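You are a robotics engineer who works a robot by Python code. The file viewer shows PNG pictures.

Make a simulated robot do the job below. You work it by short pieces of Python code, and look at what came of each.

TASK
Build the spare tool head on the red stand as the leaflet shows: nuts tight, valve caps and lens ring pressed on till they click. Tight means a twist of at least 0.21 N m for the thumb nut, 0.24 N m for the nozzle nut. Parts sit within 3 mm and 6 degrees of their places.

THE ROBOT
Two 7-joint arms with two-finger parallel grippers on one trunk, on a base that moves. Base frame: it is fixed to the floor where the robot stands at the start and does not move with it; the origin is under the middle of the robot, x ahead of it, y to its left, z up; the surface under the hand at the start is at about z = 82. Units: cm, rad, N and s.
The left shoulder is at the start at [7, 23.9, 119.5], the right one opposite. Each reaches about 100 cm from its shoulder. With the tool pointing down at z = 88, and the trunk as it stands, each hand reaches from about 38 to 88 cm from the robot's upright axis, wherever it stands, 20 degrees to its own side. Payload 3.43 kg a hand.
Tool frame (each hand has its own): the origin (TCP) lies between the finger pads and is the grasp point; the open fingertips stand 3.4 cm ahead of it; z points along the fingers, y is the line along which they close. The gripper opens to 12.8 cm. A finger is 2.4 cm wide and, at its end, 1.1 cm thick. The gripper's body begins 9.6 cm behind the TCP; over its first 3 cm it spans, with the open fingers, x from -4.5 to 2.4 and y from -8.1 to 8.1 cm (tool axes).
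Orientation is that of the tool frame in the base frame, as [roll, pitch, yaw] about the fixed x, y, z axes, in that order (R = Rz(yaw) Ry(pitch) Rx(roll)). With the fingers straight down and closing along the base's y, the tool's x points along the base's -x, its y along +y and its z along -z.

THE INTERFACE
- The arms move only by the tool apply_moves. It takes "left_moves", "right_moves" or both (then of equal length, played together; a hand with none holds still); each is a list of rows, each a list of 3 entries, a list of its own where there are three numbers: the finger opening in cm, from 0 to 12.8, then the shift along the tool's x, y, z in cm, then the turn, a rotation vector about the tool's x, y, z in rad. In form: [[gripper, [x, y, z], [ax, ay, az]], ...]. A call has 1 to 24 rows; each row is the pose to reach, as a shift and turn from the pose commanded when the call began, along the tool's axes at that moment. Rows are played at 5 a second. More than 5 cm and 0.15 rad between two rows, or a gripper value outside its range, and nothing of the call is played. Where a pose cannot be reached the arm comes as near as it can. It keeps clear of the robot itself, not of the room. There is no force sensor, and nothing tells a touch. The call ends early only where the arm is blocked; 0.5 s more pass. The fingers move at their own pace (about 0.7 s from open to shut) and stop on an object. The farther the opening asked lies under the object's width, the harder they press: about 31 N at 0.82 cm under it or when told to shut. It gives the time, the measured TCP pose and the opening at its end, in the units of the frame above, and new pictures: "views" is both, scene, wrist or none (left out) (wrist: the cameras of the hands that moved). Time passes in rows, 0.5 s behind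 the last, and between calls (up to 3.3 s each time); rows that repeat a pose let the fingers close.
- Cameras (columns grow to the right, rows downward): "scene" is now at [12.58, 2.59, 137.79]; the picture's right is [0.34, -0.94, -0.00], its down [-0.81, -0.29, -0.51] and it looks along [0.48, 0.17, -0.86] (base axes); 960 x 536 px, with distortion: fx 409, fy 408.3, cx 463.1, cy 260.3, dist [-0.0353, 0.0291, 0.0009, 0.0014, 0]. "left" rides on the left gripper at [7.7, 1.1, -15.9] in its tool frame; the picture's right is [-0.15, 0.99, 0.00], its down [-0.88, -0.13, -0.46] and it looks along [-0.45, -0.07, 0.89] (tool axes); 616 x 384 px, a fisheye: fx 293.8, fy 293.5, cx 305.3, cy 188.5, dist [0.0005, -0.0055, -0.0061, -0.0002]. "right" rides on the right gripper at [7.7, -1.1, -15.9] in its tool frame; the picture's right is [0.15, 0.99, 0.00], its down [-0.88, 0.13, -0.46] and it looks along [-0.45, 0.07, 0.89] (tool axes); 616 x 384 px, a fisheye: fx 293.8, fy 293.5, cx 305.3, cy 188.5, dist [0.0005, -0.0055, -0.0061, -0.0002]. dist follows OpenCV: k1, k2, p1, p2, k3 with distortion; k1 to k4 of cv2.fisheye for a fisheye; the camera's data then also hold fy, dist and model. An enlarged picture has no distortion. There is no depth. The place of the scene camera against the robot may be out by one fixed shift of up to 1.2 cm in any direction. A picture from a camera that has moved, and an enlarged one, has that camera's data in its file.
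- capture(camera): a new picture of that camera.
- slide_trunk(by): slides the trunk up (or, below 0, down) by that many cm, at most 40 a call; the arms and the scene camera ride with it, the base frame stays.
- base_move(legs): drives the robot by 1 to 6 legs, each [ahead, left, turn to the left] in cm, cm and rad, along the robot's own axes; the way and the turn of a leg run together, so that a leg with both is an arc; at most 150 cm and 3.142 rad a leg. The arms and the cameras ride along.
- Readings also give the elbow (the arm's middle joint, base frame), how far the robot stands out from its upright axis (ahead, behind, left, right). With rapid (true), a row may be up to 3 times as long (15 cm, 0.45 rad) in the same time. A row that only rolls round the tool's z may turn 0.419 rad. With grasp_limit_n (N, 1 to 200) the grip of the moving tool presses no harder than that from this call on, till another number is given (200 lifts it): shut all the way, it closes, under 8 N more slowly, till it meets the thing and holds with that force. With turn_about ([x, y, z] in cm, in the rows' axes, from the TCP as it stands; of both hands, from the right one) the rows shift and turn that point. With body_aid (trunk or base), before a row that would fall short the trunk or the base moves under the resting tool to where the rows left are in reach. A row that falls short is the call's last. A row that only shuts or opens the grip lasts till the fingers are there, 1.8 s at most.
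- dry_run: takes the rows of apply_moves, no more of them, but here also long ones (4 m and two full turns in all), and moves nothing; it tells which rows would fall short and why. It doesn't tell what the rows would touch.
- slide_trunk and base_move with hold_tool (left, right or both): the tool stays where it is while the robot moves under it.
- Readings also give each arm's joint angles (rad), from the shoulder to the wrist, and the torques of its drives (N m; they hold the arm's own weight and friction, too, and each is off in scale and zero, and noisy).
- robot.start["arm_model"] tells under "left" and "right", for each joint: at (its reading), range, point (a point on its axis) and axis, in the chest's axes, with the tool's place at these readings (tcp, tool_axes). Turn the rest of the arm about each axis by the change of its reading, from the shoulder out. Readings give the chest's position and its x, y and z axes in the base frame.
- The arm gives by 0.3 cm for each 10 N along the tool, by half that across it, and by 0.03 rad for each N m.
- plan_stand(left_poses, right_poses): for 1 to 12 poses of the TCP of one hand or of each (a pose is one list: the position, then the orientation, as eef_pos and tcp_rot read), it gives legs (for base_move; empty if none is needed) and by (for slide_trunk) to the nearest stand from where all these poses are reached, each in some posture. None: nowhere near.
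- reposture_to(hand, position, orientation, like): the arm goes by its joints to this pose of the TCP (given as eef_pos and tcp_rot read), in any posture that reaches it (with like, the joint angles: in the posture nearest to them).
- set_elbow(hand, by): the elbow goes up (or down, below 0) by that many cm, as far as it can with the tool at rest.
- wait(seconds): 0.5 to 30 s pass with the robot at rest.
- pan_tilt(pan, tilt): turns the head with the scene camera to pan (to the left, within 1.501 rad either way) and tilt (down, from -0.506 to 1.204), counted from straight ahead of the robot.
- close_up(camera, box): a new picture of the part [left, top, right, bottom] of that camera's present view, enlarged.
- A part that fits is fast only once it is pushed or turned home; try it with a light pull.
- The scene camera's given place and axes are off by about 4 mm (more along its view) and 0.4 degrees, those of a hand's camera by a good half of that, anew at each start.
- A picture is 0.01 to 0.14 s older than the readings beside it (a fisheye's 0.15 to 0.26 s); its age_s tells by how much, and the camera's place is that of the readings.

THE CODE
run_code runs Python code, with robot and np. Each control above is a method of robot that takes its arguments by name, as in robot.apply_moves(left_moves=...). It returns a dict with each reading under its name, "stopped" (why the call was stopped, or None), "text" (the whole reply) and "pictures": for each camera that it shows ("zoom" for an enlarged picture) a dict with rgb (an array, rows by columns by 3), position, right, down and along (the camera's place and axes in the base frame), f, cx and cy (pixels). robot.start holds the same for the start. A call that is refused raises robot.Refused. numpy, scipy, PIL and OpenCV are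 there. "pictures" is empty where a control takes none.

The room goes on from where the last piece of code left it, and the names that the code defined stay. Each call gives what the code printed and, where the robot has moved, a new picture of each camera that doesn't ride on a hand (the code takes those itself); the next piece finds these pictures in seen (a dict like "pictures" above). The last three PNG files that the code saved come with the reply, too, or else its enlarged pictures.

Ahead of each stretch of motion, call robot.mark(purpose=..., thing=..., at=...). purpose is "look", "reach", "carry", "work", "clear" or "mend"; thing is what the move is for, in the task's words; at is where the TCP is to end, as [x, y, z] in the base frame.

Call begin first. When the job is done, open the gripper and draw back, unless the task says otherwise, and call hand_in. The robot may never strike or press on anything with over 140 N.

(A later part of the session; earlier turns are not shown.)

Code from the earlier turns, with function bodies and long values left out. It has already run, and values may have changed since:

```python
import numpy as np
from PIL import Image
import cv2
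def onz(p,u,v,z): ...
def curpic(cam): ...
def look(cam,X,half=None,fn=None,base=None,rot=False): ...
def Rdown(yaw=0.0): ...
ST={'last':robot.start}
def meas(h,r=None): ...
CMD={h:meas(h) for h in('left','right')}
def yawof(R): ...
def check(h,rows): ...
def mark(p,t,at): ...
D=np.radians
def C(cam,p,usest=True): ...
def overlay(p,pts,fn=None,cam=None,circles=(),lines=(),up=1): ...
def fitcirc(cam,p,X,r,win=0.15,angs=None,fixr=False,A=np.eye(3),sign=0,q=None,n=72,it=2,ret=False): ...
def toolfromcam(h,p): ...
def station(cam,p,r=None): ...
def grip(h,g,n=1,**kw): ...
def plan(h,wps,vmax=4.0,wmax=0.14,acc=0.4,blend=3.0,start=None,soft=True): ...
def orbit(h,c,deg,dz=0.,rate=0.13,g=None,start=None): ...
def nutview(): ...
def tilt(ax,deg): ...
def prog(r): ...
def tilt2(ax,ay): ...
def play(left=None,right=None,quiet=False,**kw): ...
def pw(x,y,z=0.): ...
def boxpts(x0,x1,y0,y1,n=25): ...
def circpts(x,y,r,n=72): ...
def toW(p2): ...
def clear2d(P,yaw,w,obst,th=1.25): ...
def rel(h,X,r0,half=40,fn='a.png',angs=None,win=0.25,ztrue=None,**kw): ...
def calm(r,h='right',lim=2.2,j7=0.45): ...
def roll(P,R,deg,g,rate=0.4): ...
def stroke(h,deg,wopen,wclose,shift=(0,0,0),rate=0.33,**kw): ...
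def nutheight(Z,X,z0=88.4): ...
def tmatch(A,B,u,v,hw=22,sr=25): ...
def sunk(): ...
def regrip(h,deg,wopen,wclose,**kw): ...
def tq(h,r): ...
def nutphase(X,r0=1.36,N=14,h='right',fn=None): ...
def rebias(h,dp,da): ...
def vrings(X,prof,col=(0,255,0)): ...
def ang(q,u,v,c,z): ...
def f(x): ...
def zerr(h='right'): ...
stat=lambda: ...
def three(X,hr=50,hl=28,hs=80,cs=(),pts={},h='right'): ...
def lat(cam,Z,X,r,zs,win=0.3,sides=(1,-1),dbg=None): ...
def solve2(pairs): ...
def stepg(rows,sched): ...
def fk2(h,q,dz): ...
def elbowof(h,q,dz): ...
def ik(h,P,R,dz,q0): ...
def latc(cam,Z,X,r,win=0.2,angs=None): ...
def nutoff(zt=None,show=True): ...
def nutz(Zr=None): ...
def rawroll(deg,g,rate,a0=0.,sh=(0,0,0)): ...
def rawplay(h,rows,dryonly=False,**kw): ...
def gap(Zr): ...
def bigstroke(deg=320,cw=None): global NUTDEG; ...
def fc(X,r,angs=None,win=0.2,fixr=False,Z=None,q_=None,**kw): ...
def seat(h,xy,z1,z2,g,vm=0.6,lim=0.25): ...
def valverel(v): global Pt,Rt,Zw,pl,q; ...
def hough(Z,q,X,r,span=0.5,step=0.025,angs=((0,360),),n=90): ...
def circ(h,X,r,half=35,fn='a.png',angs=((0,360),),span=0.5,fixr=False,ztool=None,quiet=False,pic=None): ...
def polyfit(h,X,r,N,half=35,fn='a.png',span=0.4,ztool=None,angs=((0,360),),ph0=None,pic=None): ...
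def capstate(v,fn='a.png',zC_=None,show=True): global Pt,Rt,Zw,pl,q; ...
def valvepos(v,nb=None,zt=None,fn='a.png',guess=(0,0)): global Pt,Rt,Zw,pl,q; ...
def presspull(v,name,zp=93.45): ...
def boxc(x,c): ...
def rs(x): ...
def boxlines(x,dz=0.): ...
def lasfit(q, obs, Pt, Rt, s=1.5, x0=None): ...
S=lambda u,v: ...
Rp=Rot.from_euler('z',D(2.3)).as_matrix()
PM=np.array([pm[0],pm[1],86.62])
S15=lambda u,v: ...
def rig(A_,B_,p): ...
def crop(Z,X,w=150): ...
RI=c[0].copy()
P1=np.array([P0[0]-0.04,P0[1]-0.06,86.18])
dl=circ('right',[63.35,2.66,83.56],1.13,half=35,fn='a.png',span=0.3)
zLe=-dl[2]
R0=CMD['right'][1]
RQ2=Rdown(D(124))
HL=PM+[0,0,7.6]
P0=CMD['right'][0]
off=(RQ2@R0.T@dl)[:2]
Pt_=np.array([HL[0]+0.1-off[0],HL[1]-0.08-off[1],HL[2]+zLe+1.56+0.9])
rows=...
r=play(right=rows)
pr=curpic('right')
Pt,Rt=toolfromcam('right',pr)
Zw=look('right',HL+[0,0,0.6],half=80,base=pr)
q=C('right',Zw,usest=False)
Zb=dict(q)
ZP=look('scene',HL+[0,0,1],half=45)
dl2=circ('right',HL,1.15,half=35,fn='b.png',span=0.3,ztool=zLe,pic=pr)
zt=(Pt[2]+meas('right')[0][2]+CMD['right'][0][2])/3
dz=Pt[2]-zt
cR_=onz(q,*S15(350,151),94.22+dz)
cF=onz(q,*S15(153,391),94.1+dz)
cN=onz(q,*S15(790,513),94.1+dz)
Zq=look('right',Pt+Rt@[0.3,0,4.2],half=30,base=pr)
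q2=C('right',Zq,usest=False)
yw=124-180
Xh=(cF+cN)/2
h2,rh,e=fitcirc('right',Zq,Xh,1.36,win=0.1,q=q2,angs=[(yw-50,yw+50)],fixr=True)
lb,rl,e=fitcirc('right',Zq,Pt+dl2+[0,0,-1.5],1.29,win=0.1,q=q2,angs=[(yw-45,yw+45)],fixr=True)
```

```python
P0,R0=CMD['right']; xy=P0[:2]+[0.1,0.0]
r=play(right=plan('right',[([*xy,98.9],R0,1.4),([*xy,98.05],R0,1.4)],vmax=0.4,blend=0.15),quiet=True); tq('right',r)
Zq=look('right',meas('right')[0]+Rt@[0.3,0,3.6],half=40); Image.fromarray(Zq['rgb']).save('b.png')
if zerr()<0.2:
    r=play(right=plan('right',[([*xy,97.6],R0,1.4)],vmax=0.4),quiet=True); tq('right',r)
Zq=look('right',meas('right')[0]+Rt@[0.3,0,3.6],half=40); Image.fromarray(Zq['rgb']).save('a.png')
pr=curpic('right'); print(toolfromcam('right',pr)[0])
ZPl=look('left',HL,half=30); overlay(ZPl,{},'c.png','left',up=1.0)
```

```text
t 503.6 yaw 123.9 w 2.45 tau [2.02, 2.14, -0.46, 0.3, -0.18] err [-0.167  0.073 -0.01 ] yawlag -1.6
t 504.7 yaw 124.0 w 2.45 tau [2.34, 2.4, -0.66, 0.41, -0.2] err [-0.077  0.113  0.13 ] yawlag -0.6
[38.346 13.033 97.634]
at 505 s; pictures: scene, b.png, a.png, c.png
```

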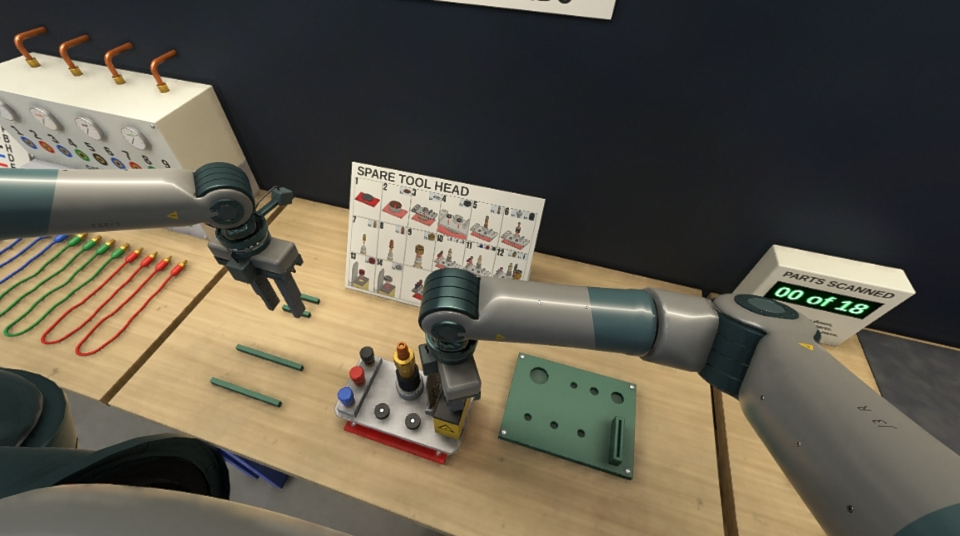

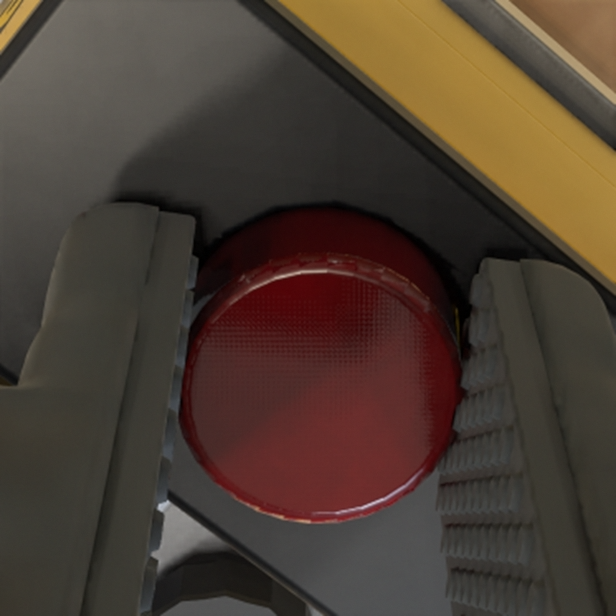

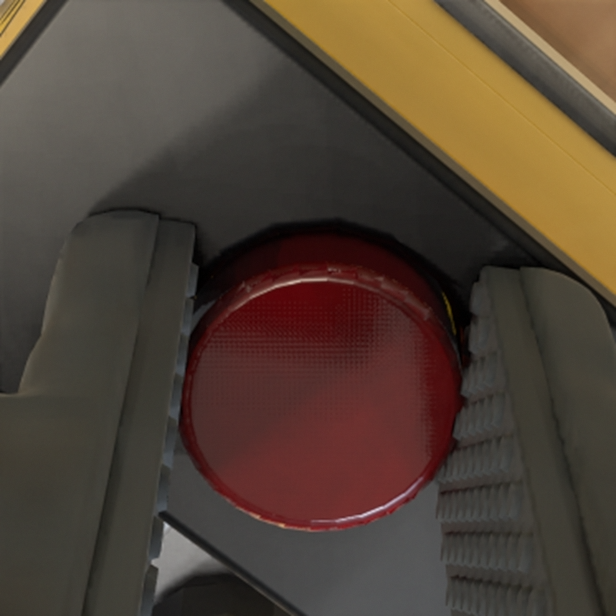

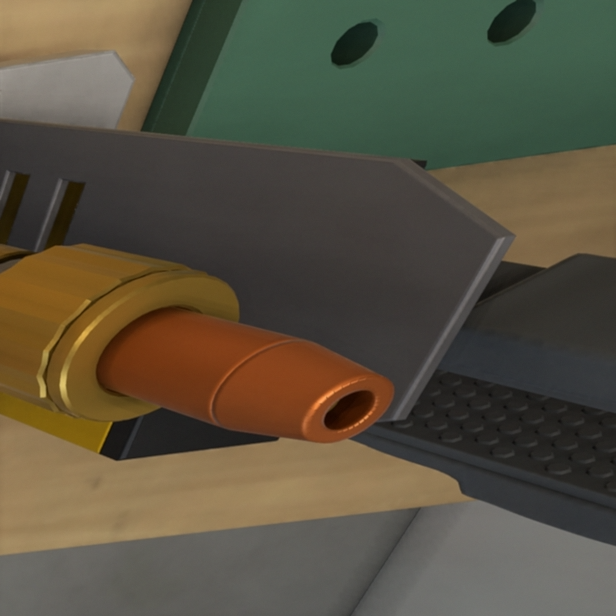

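```python
P0,R0=CMD['right']; LENS_CMD=P0.copy()
mark('clear','lens',P0+[1,-3,4])
play(right=[(P0,R0,3.6)],quiet=True)
Pg=np.array([RI[0]+0.15,RI[1]-0.12,87.7])
rows=plan('right',[(P0+[0,0,4.2],R0,3.6),([Pg[0]-0.3,Pg[1]+0.4,94.5],R0,5.2),(Pg,R0,5.2)],blend=2.0,acc=0.3)
rows=stepg(rows,[(0,3.6),(0.4,5.2)])
for r_ in rows[:6]: print(np.round(r_[0],1),round(yawof(r_[1])),r_[2])
t=check('right',rows); print(t); assert 'every row' in t
mark('reach','lens ring',[Pg[0],Pg[1],85.6])
r=play(right=rows)
d=circ('right',[RI[0],RI[1],83.37],1.72,half=45,span=0.4)
d1=circ('right',[RI[0],RI[1],83.37],1.12,half=45,fn='b.png',span=0.4)
Zs=look('scene',HL,half=40); overlay(Zs,{},'c.png','scene',up=1.0,circles=vrings(HL,[(95.1,1.29)]))
```

```text
[38.6 12.8 98.8] 124 3.6
[ 38.8  12.5 101. ] 124 3.6
[ 40.8   9.9 101.2] 124 3.6
[ 43.1   6.8 100.6] 124 3.6
[ 45.4   3.7 100. ] 124 3.6
[47.6  0.7 99.4] 124 3.6
every row is in reach
right t 509.5 pos [ 66.37 -24.9   87.67] yaw 124.0 err [-0.303  0.016 -0.03 ] aerr(mrad) [ 3.666 -1.861 -0.619] w 5.12 
   q [1.089, 0.557, -1.545, 1.244, -1.897, 1.22, 1.716] tau [21.01, 0.86, 2.17, 1.22, -0.18, 0.13, -0.05] elbow [40.65, -43.65, 123.92] chest [0.48, 0.14, 141.37]
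circle-TCP [ 0.223  0.021 -4.333] r 1.722 e 0.002 hough [0.228 0.029]
circle-TCP [ 0.223  0.02  -4.333] r 1.096 e 0.002 hough [0.228 0.029]
at 509 s; pictures: scene, a.png, b.png, c.png
```

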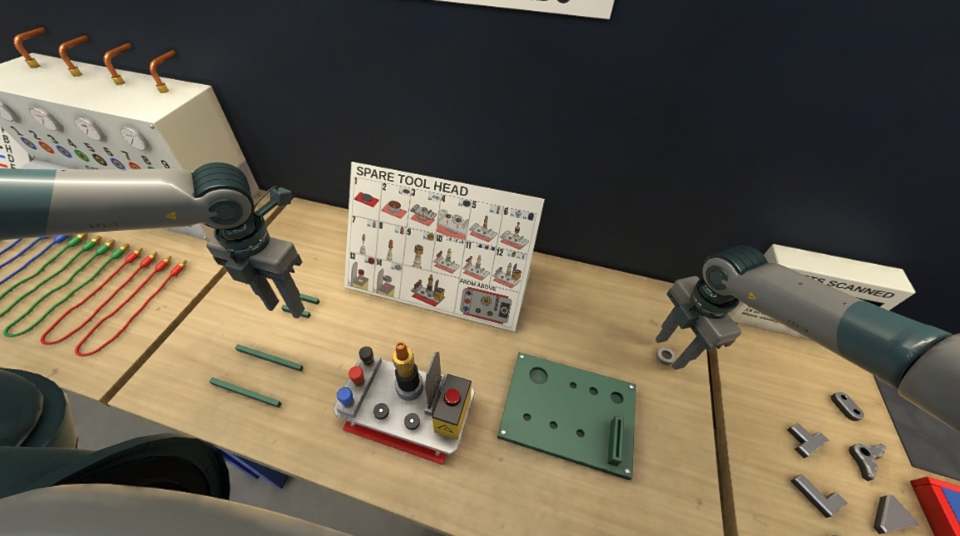

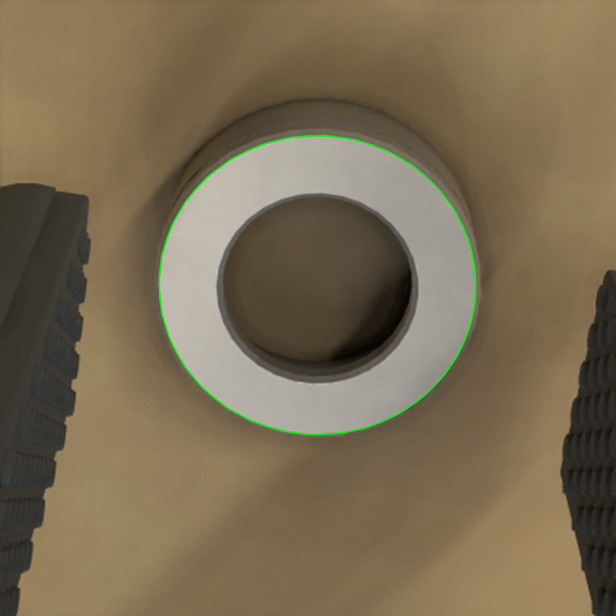

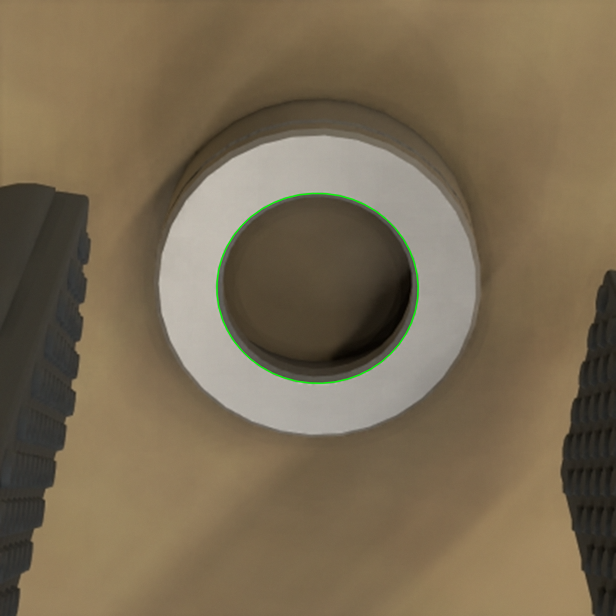

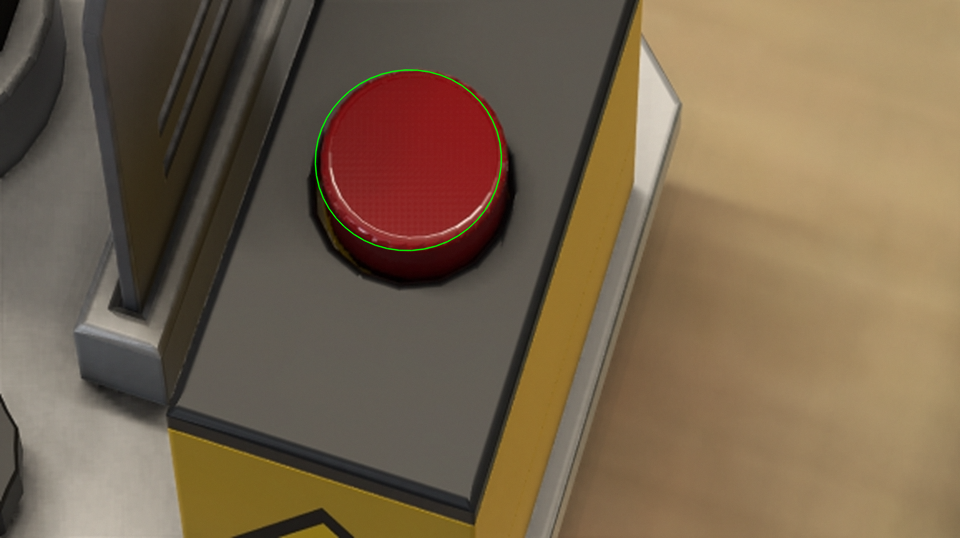

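```python
P0,R0=CMD['right']; P1=np.array([P0[0]+0.2,P0[1]+0.02,85.75])
r=play(right=plan('right',[(P1,R0,5.2)],vmax=1.3),quiet=True); tq('right',r)
d=circ('right',[RI[0],RI[1],83.37],1.1,half=45,fn=None,span=0.4)
if np.linalg.norm(d[:2])>0.15:
    P1=P1+[d[0]*0.8,d[1]*0.8,0]; rows=[(P1,R0,5.2),(P1,R0,2.3)]
else: rows=[(P1,R0,2.3)]
r=play(right=rows,quiet=True,grasp_limit_n=40); tq('right',r)
assert 3.3<r['right_width']<3.8
dr=circ('right',[RI[0],RI[1],83.37],1.1,half=45,fn='a.png',span=0.3); zRi=-dr[2]
LC=fitcirc('scene',Zs,HL+[0.02,-0.06,0.85],1.27,win=0.1); print(LC)
P0=CMD['right'][0]
Pt_=np.array([HL[0]+0.27-dr[0],HL[1]-0.13-dr[1],95.1+0.55+1.37+zRi]); print(Pt_)
rows=plan('right',[(P0+[0,0,5.0],R0,2.3),([43,6.5,101.2],R0,2.3),([Pt_[0],Pt_[1],101.0],R0,2.3),(Pt_,R0,2.3)],blend=2.5,acc=0.3)
for r_ in rows: print(np.round(r_[0],1),round(yawof(r_[1])))
print(check('right',rows))
```

```text
t 511.0 yaw 124.0 w 5.12 tau [2.14, 1.56, 0.03, 0.24, -0.21] err [-0.073  0.096  0.07 ] yawlag -0.6
circle-TCP [-0.165  0.087 -2.411] r 1.108 e 0.002 hough [-0.177  0.104]
t 511.6 yaw 124.0 w 3.49 tau [1.8, 1.52, -0.06, 0.17, -0.03] err [-0.05  -0.063  0.06 ] yawlag -0.6
circle-TCP [-0.105  0.145 -2.418] r 1.109 e 0.002 hough [-0.117  0.144]
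(array([38.37 , 12.874, 95.07 ]), np.float64(1.2886187438264312), 0.008807127173424373)
[38.705 12.669 99.438]
[ 66.7 -24.8  86.9] 124
[ 66.7 -24.7  89.3] 124
[ 65.1 -22.7  91.5] 124
[ 62.8 -19.6  92.5] 124
[ 60.5 -16.6  93.5] 124
[ 58.2 -13.6  94.5] 124
[ 55.9 -10.5  95.5] 124
[53.6 -7.5 96.5] 124
[51.3 -4.5 97.5] 124
[49.  -1.4 98.6] 124
[46.7  1.6 99.6] 124
[ 44.4   4.7 100.6] 124
[ 42.1   7.8 101.1] 124
[ 39.8  11.  101.1] 124
[ 38.7  12.6 100.5] 124
[38.7 12.7 99.7] 124
[38.7 12.7 99.5] 124
[38.7 12.7 99.4] 124
every row is in reach
at 512 s; pictures: scene, a.png
```

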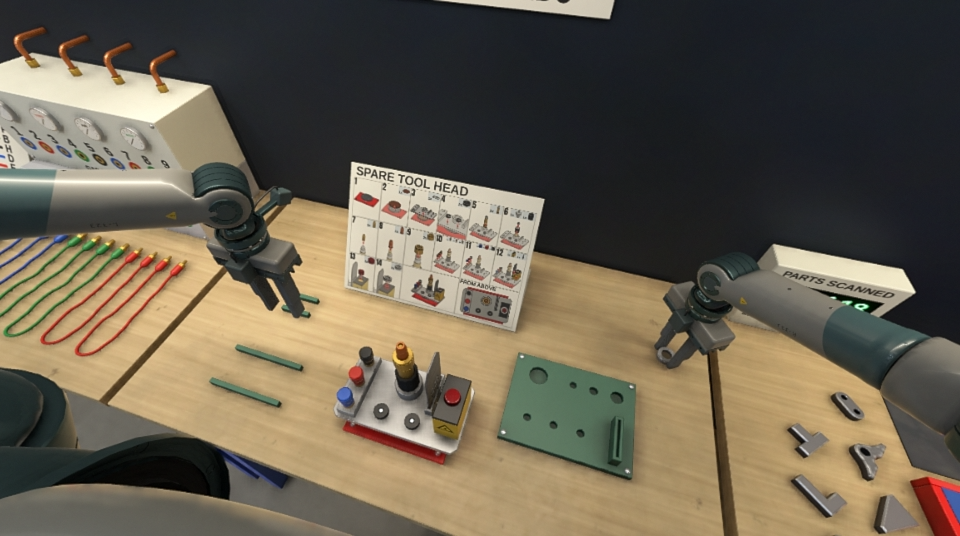

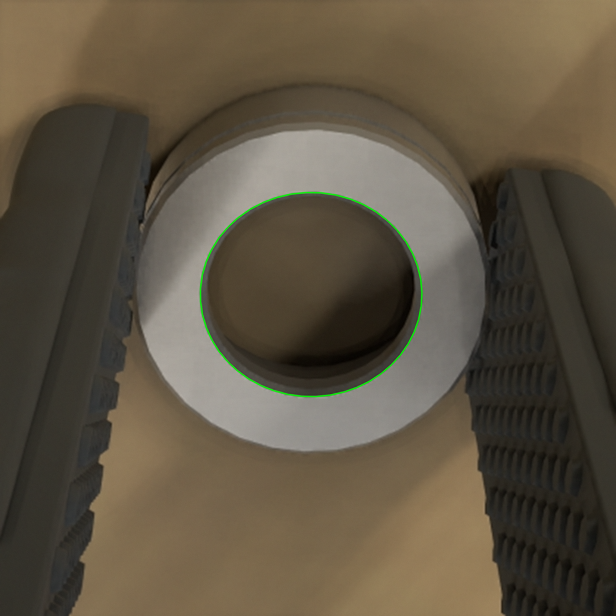

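```python
mark('carry','lens ring',[Pt_[0],Pt_[1],98.0])
r=play(right=rows)
pr=curpic('right'); station('right',pr,r); Pt,Rt=toolfromcam('right',pr)
Zw=look('right',HL+[0,0,0.6],half=80,base=pr); q=C('right',Zw,usest=False)
Zb=dict(q); Zb['rgb']=(255*(Zw['rgb']/255.)**0.6).astype(np.uint8); overlay(Zb,{},'a.png',None,up=1.5); print(Pt)
dr2=circ('right',HL,1.1,half=40,fn='b.png',span=0.3,ztool=zRi,pic=pr)
ZP=look('scene',HL+[0,0,1],half=45); overlay(ZP,{},'c.png','scene',up=1.0)
```

```text
right t 515.5 pos [38.65 12.8  99.37] yaw 124.0 err [-0.055  0.131 -0.068] aerr(mrad) [ 0.89  -1.321 -0.616] w 3.49 
   q [1.086, 0.0, -1.618, 1.866, -2.056, 1.665, 2.831] tau [17.85, -4.26, 2.44, 3.6, -0.17, 0.31, -0.02] elbow [44.83, -20.63, 121.39] chest [0.53, 0.29, 141.48]
[38.648 12.866 99.415]
circle-TCP [-0.124  0.17  -2.418] r 1.088 e 0.007 hough [-0.124  0.153]
at 516 s; pictures: scene, a.png, b.png, c.png
```

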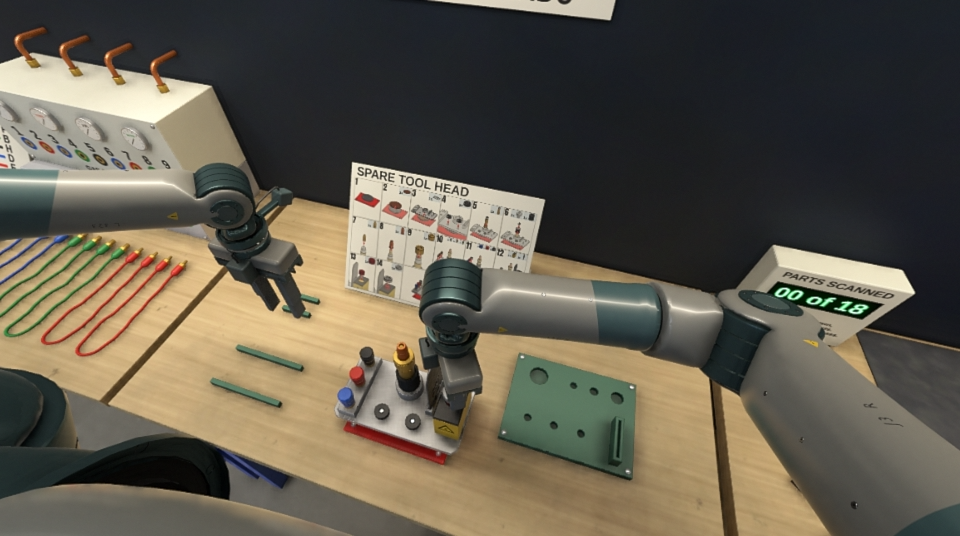

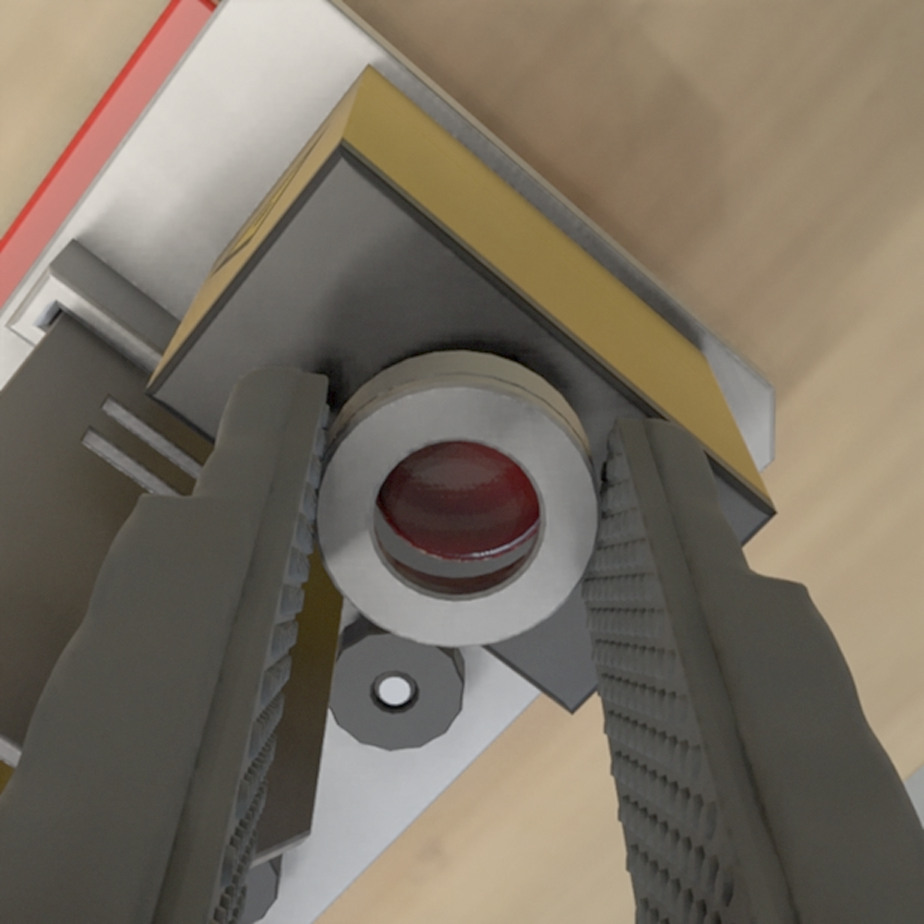

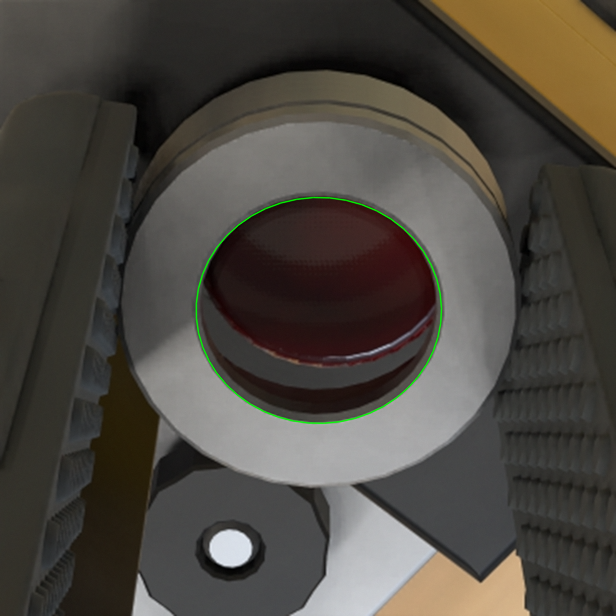

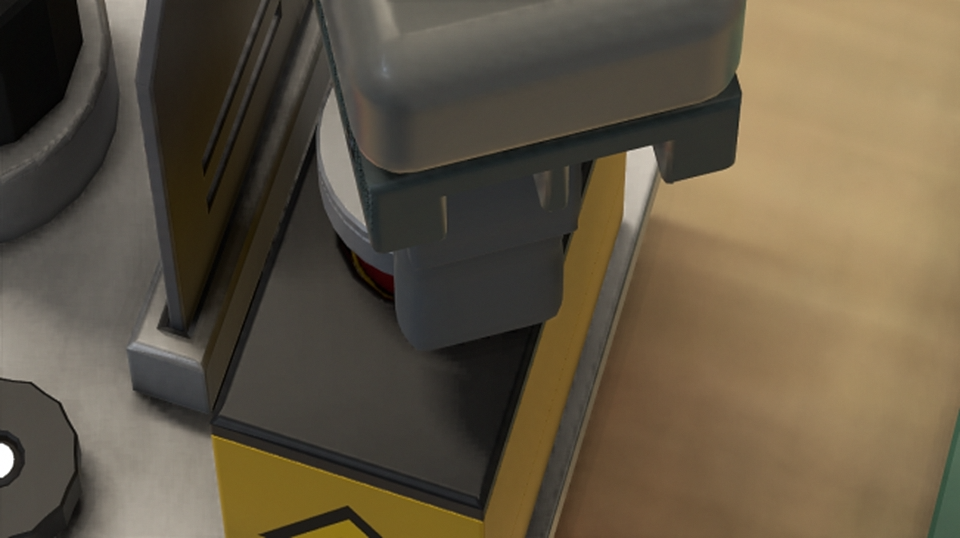

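```python
zt=(Pt[2]+meas('right')[0][2]+CMD['right'][0][2])/3; dz=Pt[2]-zt
cs_=[onz(q,*S15(*uv),94.1+dz) for uv in [(145,392),(777,512),(341,141),(573,715)]]
print('laser centre',(cs_[0]+cs_[1])/2-Pt,(cs_[2]+cs_[3])/2-Pt, np.linalg.norm(cs_[0]-cs_[1]),np.linalg.norm(cs_[2]-cs_[3]))
Zq=look('right',Pt+Rt@[0.0,0,3.2],half=30,base=pr); q2=C('right',Zq,usest=False); yw=124
Xh=(cs_[0]+cs_[1])/2+[0.04,-0.05,0]; Xh[2]=95.05+dz
h2,rh,e=fitcirc('right',Zq,Xh,1.28,win=0.15,q=q2,angs=[(yw-42,yw+42)],fixr=True); print('lens',h2-Pt,e)
ro,rr,e=fitcirc('right',Zq,Pt+dr2,1.72,win=0.08,q=q2,angs=[(yw-55,yw+55),(yw+125,yw+235)]); print('ring',ro-Pt,rr,e)
overlay(q2,{},'a.png',None,circles=[(h2,rh),(ro,rr)])
# the lens against the laser's corners in the earlier scene picture
qs=C('scene',Zs); cc=[onz(qs,*uv,94.12) for uv in [(166,412),(475,510)]]; print([Rp.T@(c-LC[0]) for c in cc])
```

```text
laser centre [-0.336  0.202 -5.307] [-0.344  0.198 -5.307] 9.129724031834842 9.180723450811895
lens [-0.179  0.202 -4.357] 0.01132315812565546
ring [-0.11   0.165 -2.418] 1.752861698223848 0.0024493181454271784
[array([-3.998,  2.242, -0.95 ]), array([-3.993, -2.165, -0.95 ])]
at 516 s; pictures: a.png
```

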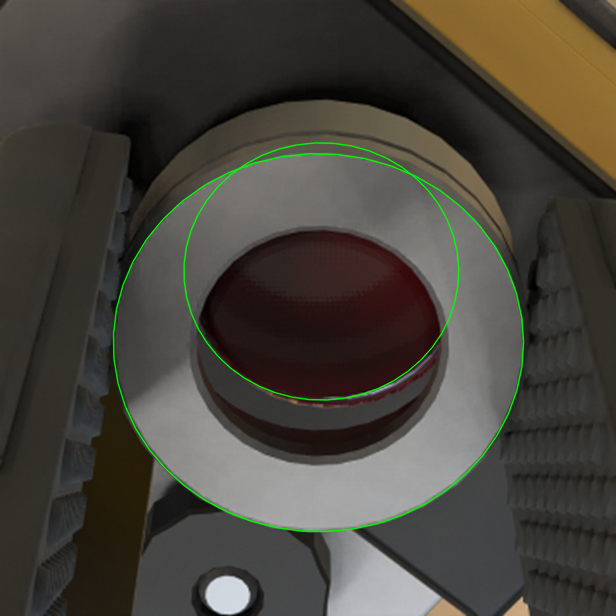

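```python
im=(255*(Zq['rgb']/255.)**0.6).astype(np.uint8)[280:470,170:470]
Image.fromarray(cv2.resize(im,None,fx=3,fy=3,interpolation=cv2.INTER_CUBIC)).save('a.png')
for z in (95.0,95.1):
    Xh2=Xh.copy(); Xh2[2]=z+dz; Xh2[:2]=Pt[:2]+[-0.28,0.24]
    h2,rh,e=fitcirc('right',Zq,Xh2,1.29,win=0.05,q=q2,angs=[(yw-45,yw+45)],fixr=True); print('lens',h2-Pt,e)
overlay(q2,{},'b.png',None,circles=[(h2,rh)],up=1.5)
```

```text
lens [-0.235  0.2   -4.407] 0.007793679357116057
lens [-0.265  0.155 -4.307] 0.005021833229497426
at 516 s; pictures: a.png, b.png
```

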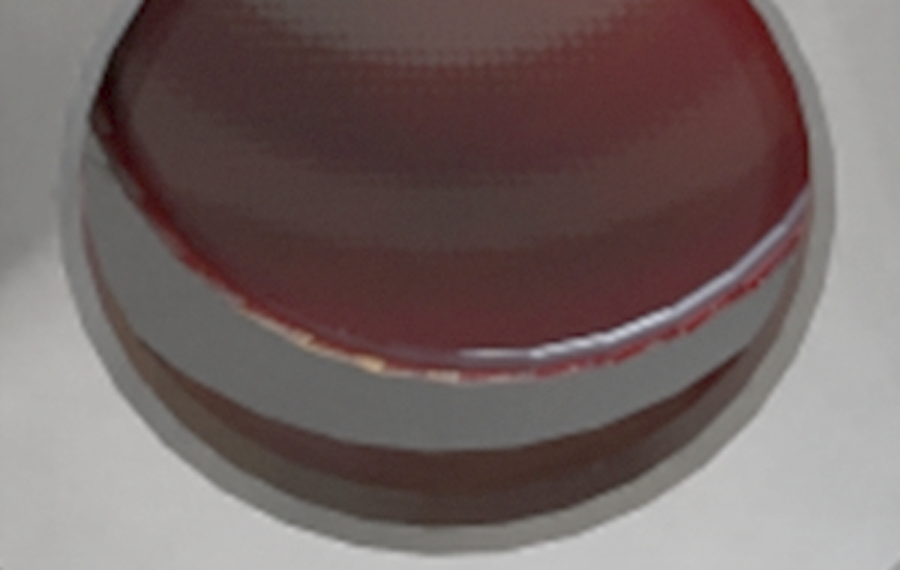

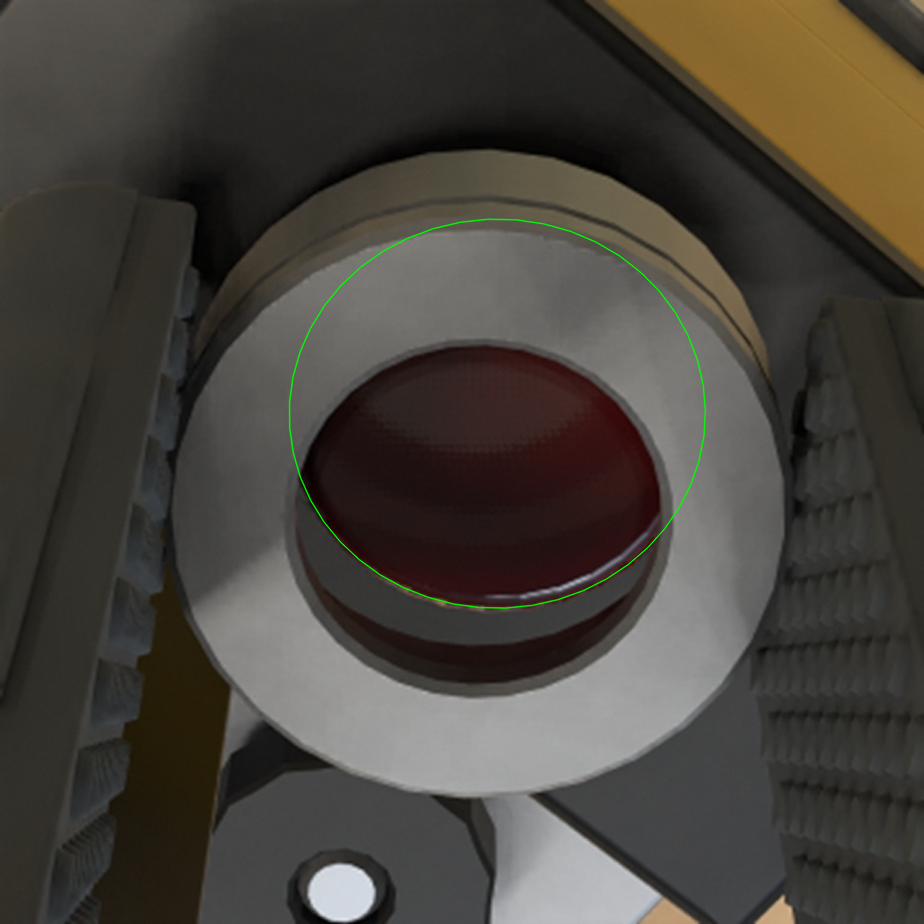

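```python
P0,R0=CMD['right']; xy=P0[:2]+[-0.16,0.02]
r=play(right=plan('right',[([*xy,99.15],R0,2.3),([*xy,98.45],R0,2.3)],vmax=0.35,blend=0.12),quiet=True); tq('right',r)
def ringstate(fn):
    global pr,Pt,Rt
    pr=curpic('right'); Pt,Rt=toolfromcam('right',pr)
    Zq=look('right',Pt+Rt@[0.4,0,3.6],half=55,base=pr); Image.fromarray((255*(Zq['rgb']/255.)**0.7).astype(np.uint8)).save(fn)
    print('camTCP',Pt,'tcp z %.2f cmd %.2f'%(meas('right')[0][2],CMD['right'][0][2]),ST['last']['right_joint torques']); return Zq
RA=ringstate('a.png')
SA=look('scene',HL+[0,0,1],half=45); overlay(SA,{},'c.png','scene',up=1.0)
```

```text
t 517.1 yaw 124.0 w 3.49 tau [2.6, 2.84, -0.17, 0.27, -0.06] err [-0.105  0.111 -0.1  ] yawlag -0.6
camTCP [38.308 12.769 98.365] tcp z 98.35 cmd 98.45 [17.03, -4.64, 2.6, 2.84, -0.17, 0.27, -0.06]
at 517 s; pictures: scene, a.png, c.png
```

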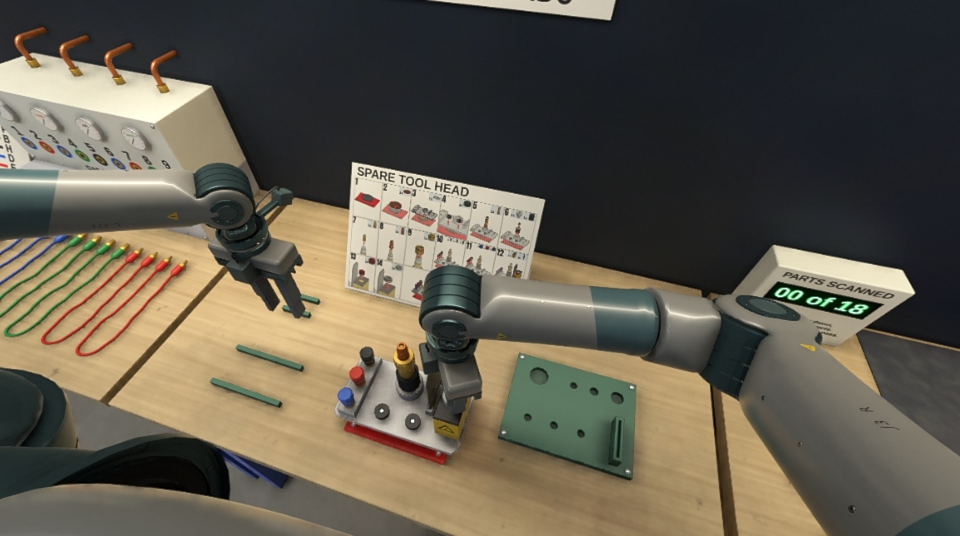

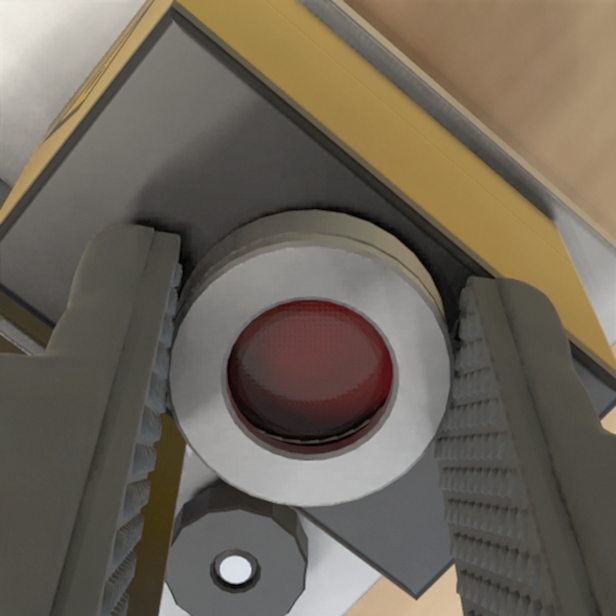

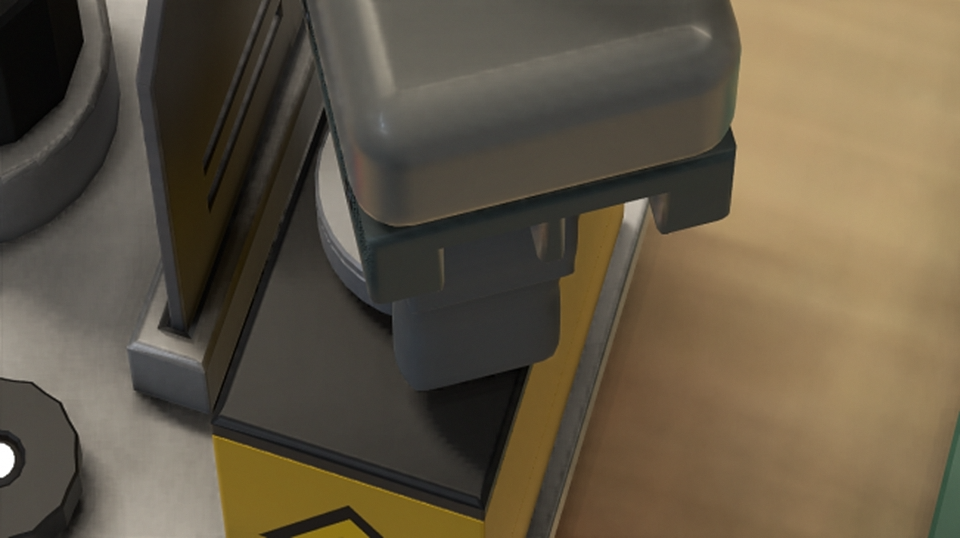

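```python
P0,R0=CMD['right']; xy=P0[:2]
mark('work','lens ring',[*xy,98.0])
r=play(right=plan('right',[([*xy,97.25],R0,2.3)],vmax=0.4),quiet=True); tq('right',r)
RB=ringstate('a.png'); zB=(Pt[2]+meas('right')[0][2])/2
SB=look('scene',HL+[0,0,1],half=45); overlay(SB,{},'c.png','scene',up=1.0)
print('ring',tmatch(RA,RB,310,300),'corner',tmatch(RA,RB,416,560,hw=20,sr=20))
LA=look('left',PM+[0,0,3],half=45); Image.fromarray(LA['rgb']).save('b.png')
```

```text
t 518.5 yaw 124.0 w 3.49 tau [-1.41, 1.04, 0.14, -0.07, -0.14] err [-0.025  0.081  0.78 ] yawlag -0.6
camTCP [38.27  12.873 97.939] tcp z 98.03 cmd 97.25 [13.45, -2.97, -1.41, 1.04, 0.14, -0.07, -0.14]
ring (array([-0.275,  0.034]), np.float32(0.99738616)) corner (array([ 6.894, 12.919]), np.float32(0.94556075))
at 519 s; pictures: scene, a.png, c.png, b.png
```

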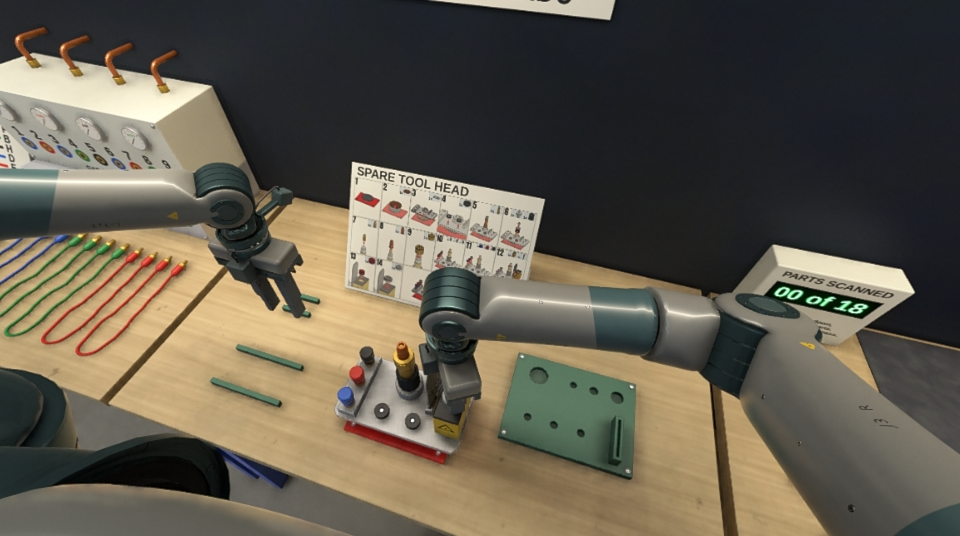

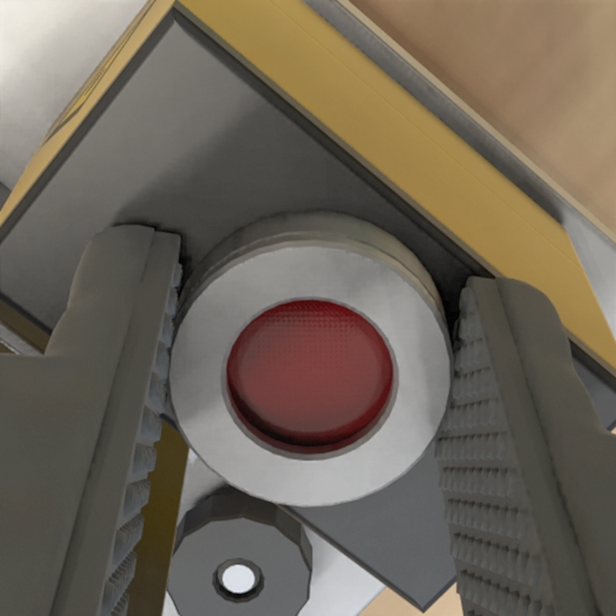

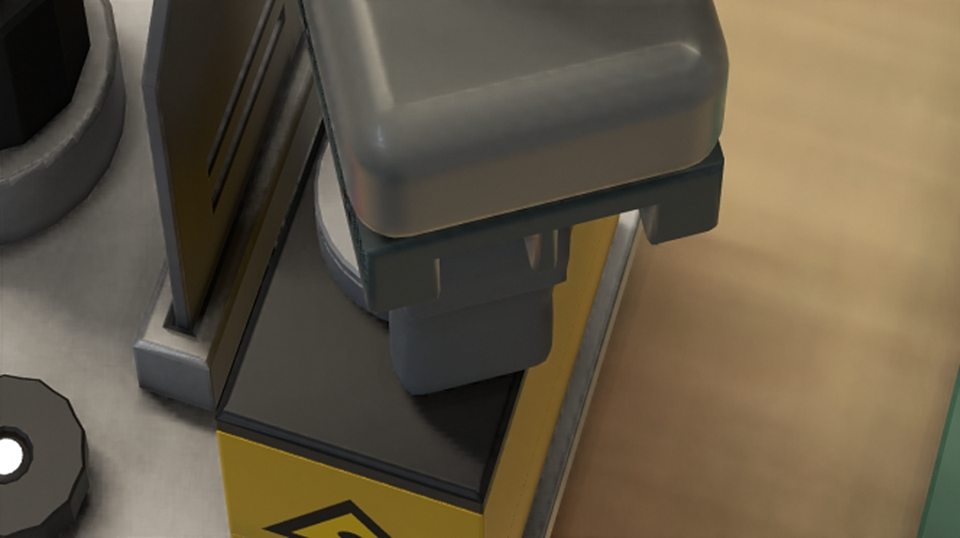

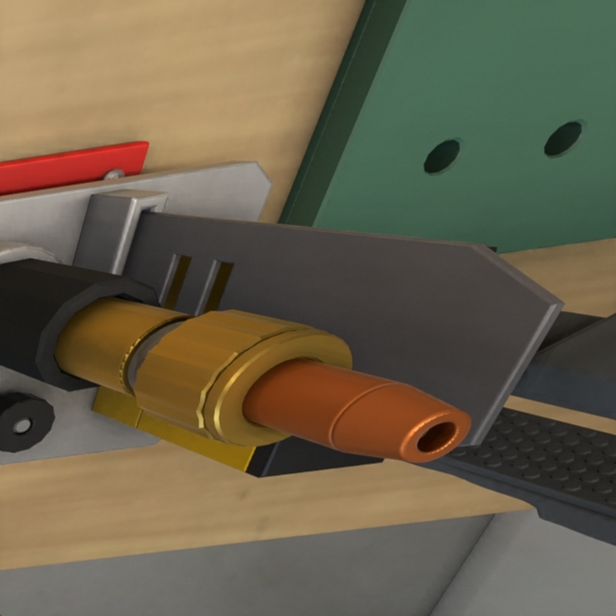

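```python
P0,R0=CMD['right']; xy=P0[:2]
r=play(right=plan('right',[([*xy,zB+0.5],R0,2.3)],vmax=0.6),quiet=True); tq('right',r)
RC=ringstate('a.png')
SC=look('scene',HL+[0,0,1],half=45); overlay(SC,{},'c.png','scene',up=1.0)
LB_=look('left',PM+[0,0,3],half=45); Image.fromarray(LB_['rgb']).save('b.png')
print('hand: ring',tmatch(RB,RC,310,300),'lens edge',tmatch(RB,RC,310,440),'laser corner',tmatch(RB,RC,420,572,hw=18,sr=20),'nut',tmatch(RB,RC,238,572,hw=18,sr=20))
print('left: plate',tmatch(LA,LB_,258,175),'laser',tmatch(LA,LB_,252,462,hw=15))
```

```text
t 519.8 yaw 124.0 w 3.49 tau [3.37, 4.2, 0.46, 0.53, -0.14] err [-0.095 -0.069 -0.175] yawlag -0.6
camTCP [38.417 12.791 98.279] tcp z 98.31 cmd 98.48 [18.68, -4.44, 3.37, 4.2, 0.46, 0.53, -0.14]
hand: ring (array([ 0.017, -0.013]), np.float32(0.9992847)) lens edge (array([-0.018,  0.041]), np.float32(0.99928814)) laser corner (array([nan, nan]), 0) nut (array([-0.369, -4.995]), np.float32(0.9951525))
left: plate (array([1.182, 1.534]), np.float32(0.9773424)) laser (array([5.105, 3.819]), np.float32(0.9950804))
at 520 s; pictures: scene, a.png, c.png, b.png
```

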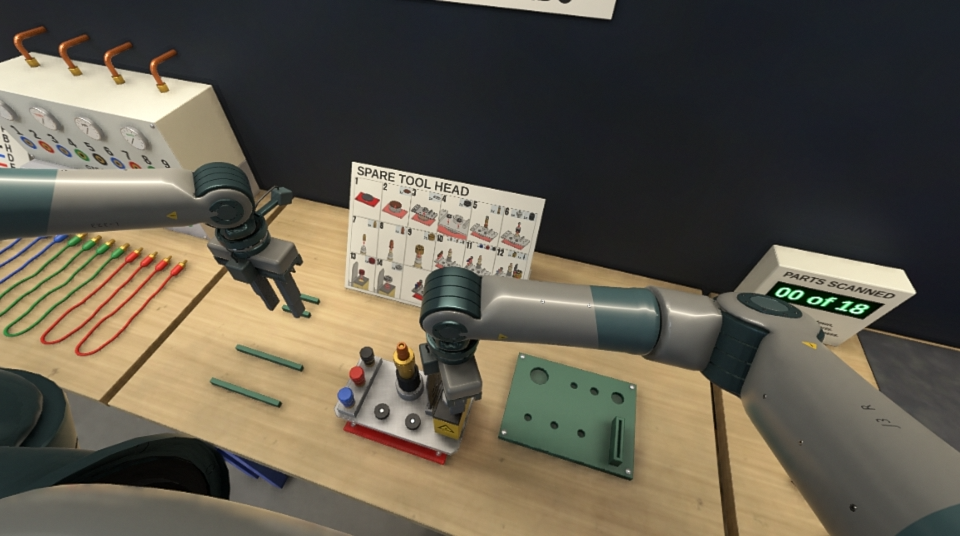

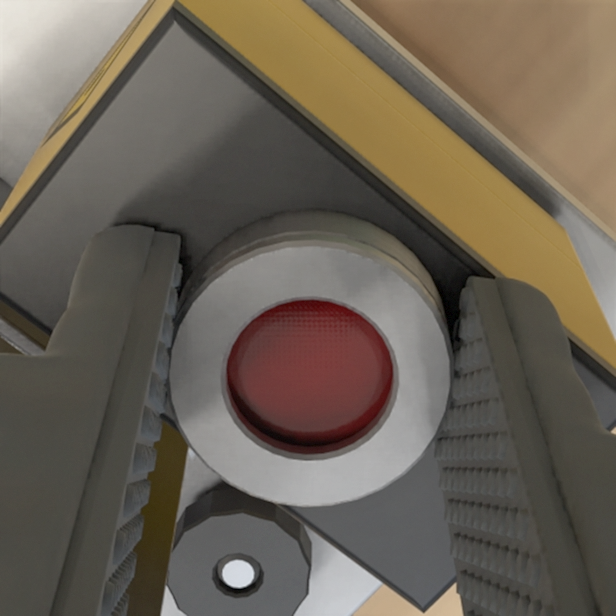

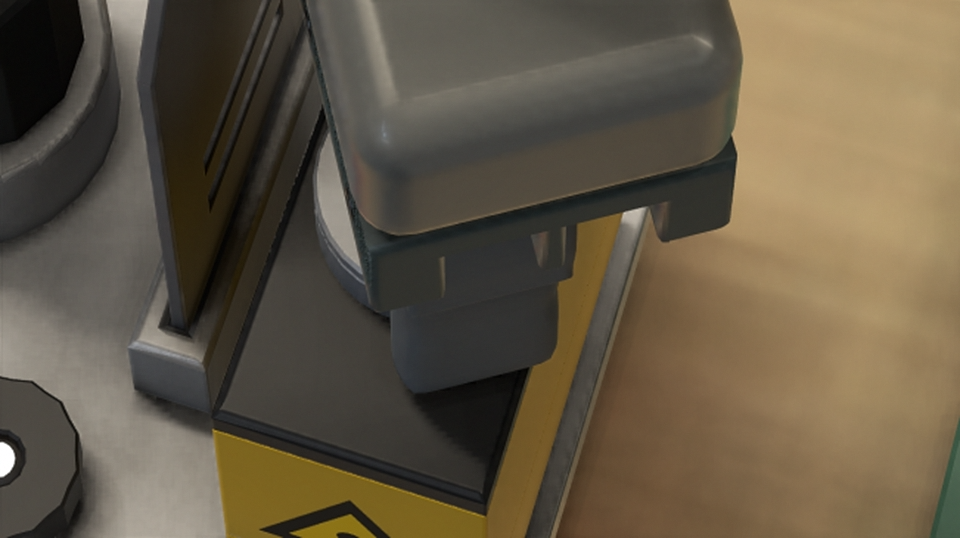

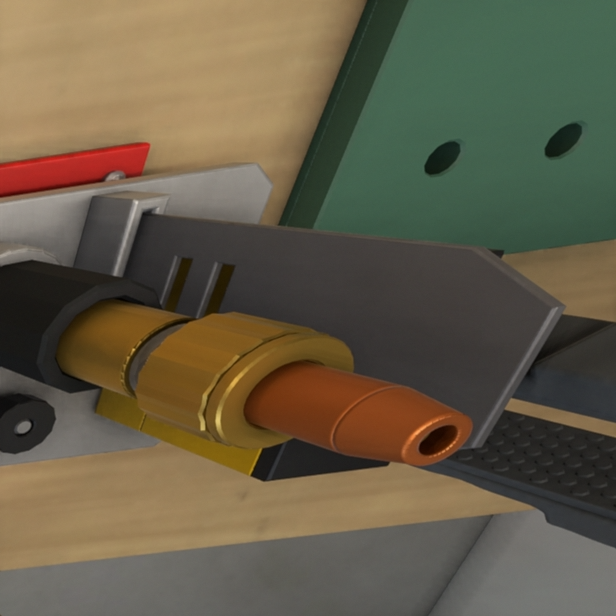

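```python
P0,R0=CMD['right']; xy=P0[:2]
r=play(right=plan('right',[([*xy,97.72],R0,2.3)],vmax=0.6),quiet=True); tq('right',r)
P0,R0=CMD['right']; Pe=np.array([45,-9,106.])
mark('clear','lens ring',Pe)
play(right=[(P0,R0,4.6)],quiet=True)
rows=plan('right',[(P0+[0,0,4.5],R0,4.6),(Pe,Rdown(D(140)),7.0)],blend=2.0,acc=0.3)
rows=stepg(rows,[(0,4.6),(0.5,7.0)])
r=play(right=rows)
ZF=look('scene',[38.5,22,91],half=105); overlay(ZF,{},'a.png','scene',up=1.4)
pr=curpic('right'); Image.fromarray(pr['rgb']).save('b.png')
ZFl=look('left',[38.5,25,91],half=95); overlay(ZFl,{},'c.png','left',up=1.5)
```

```text
t 520.9 yaw 124.0 w 3.49 tau [0.79, 1.78, -0.29, 0.39, -0.2] err [-0.025  0.071  0.32 ] yawlag -0.6
right t 524.3 pos [ 44.88  -8.94 106.01] yaw 140.0 err [-0.12  0.06  0.01] aerr(mrad) [ 0.181 -5.373  0.139] w 7.02 
   q [1.239, 0.532, -1.536, 2.185, -1.89, 1.625, 2.337] tau [18.4, -0.71, 2.39, 1.98, -0.16, 0.29, -0.11] elbow [43.78, -43.0, 129.11] chest [0.42, 0.17, 141.29]
at 524 s; pictures: scene, a.png, b.png, c.png
```

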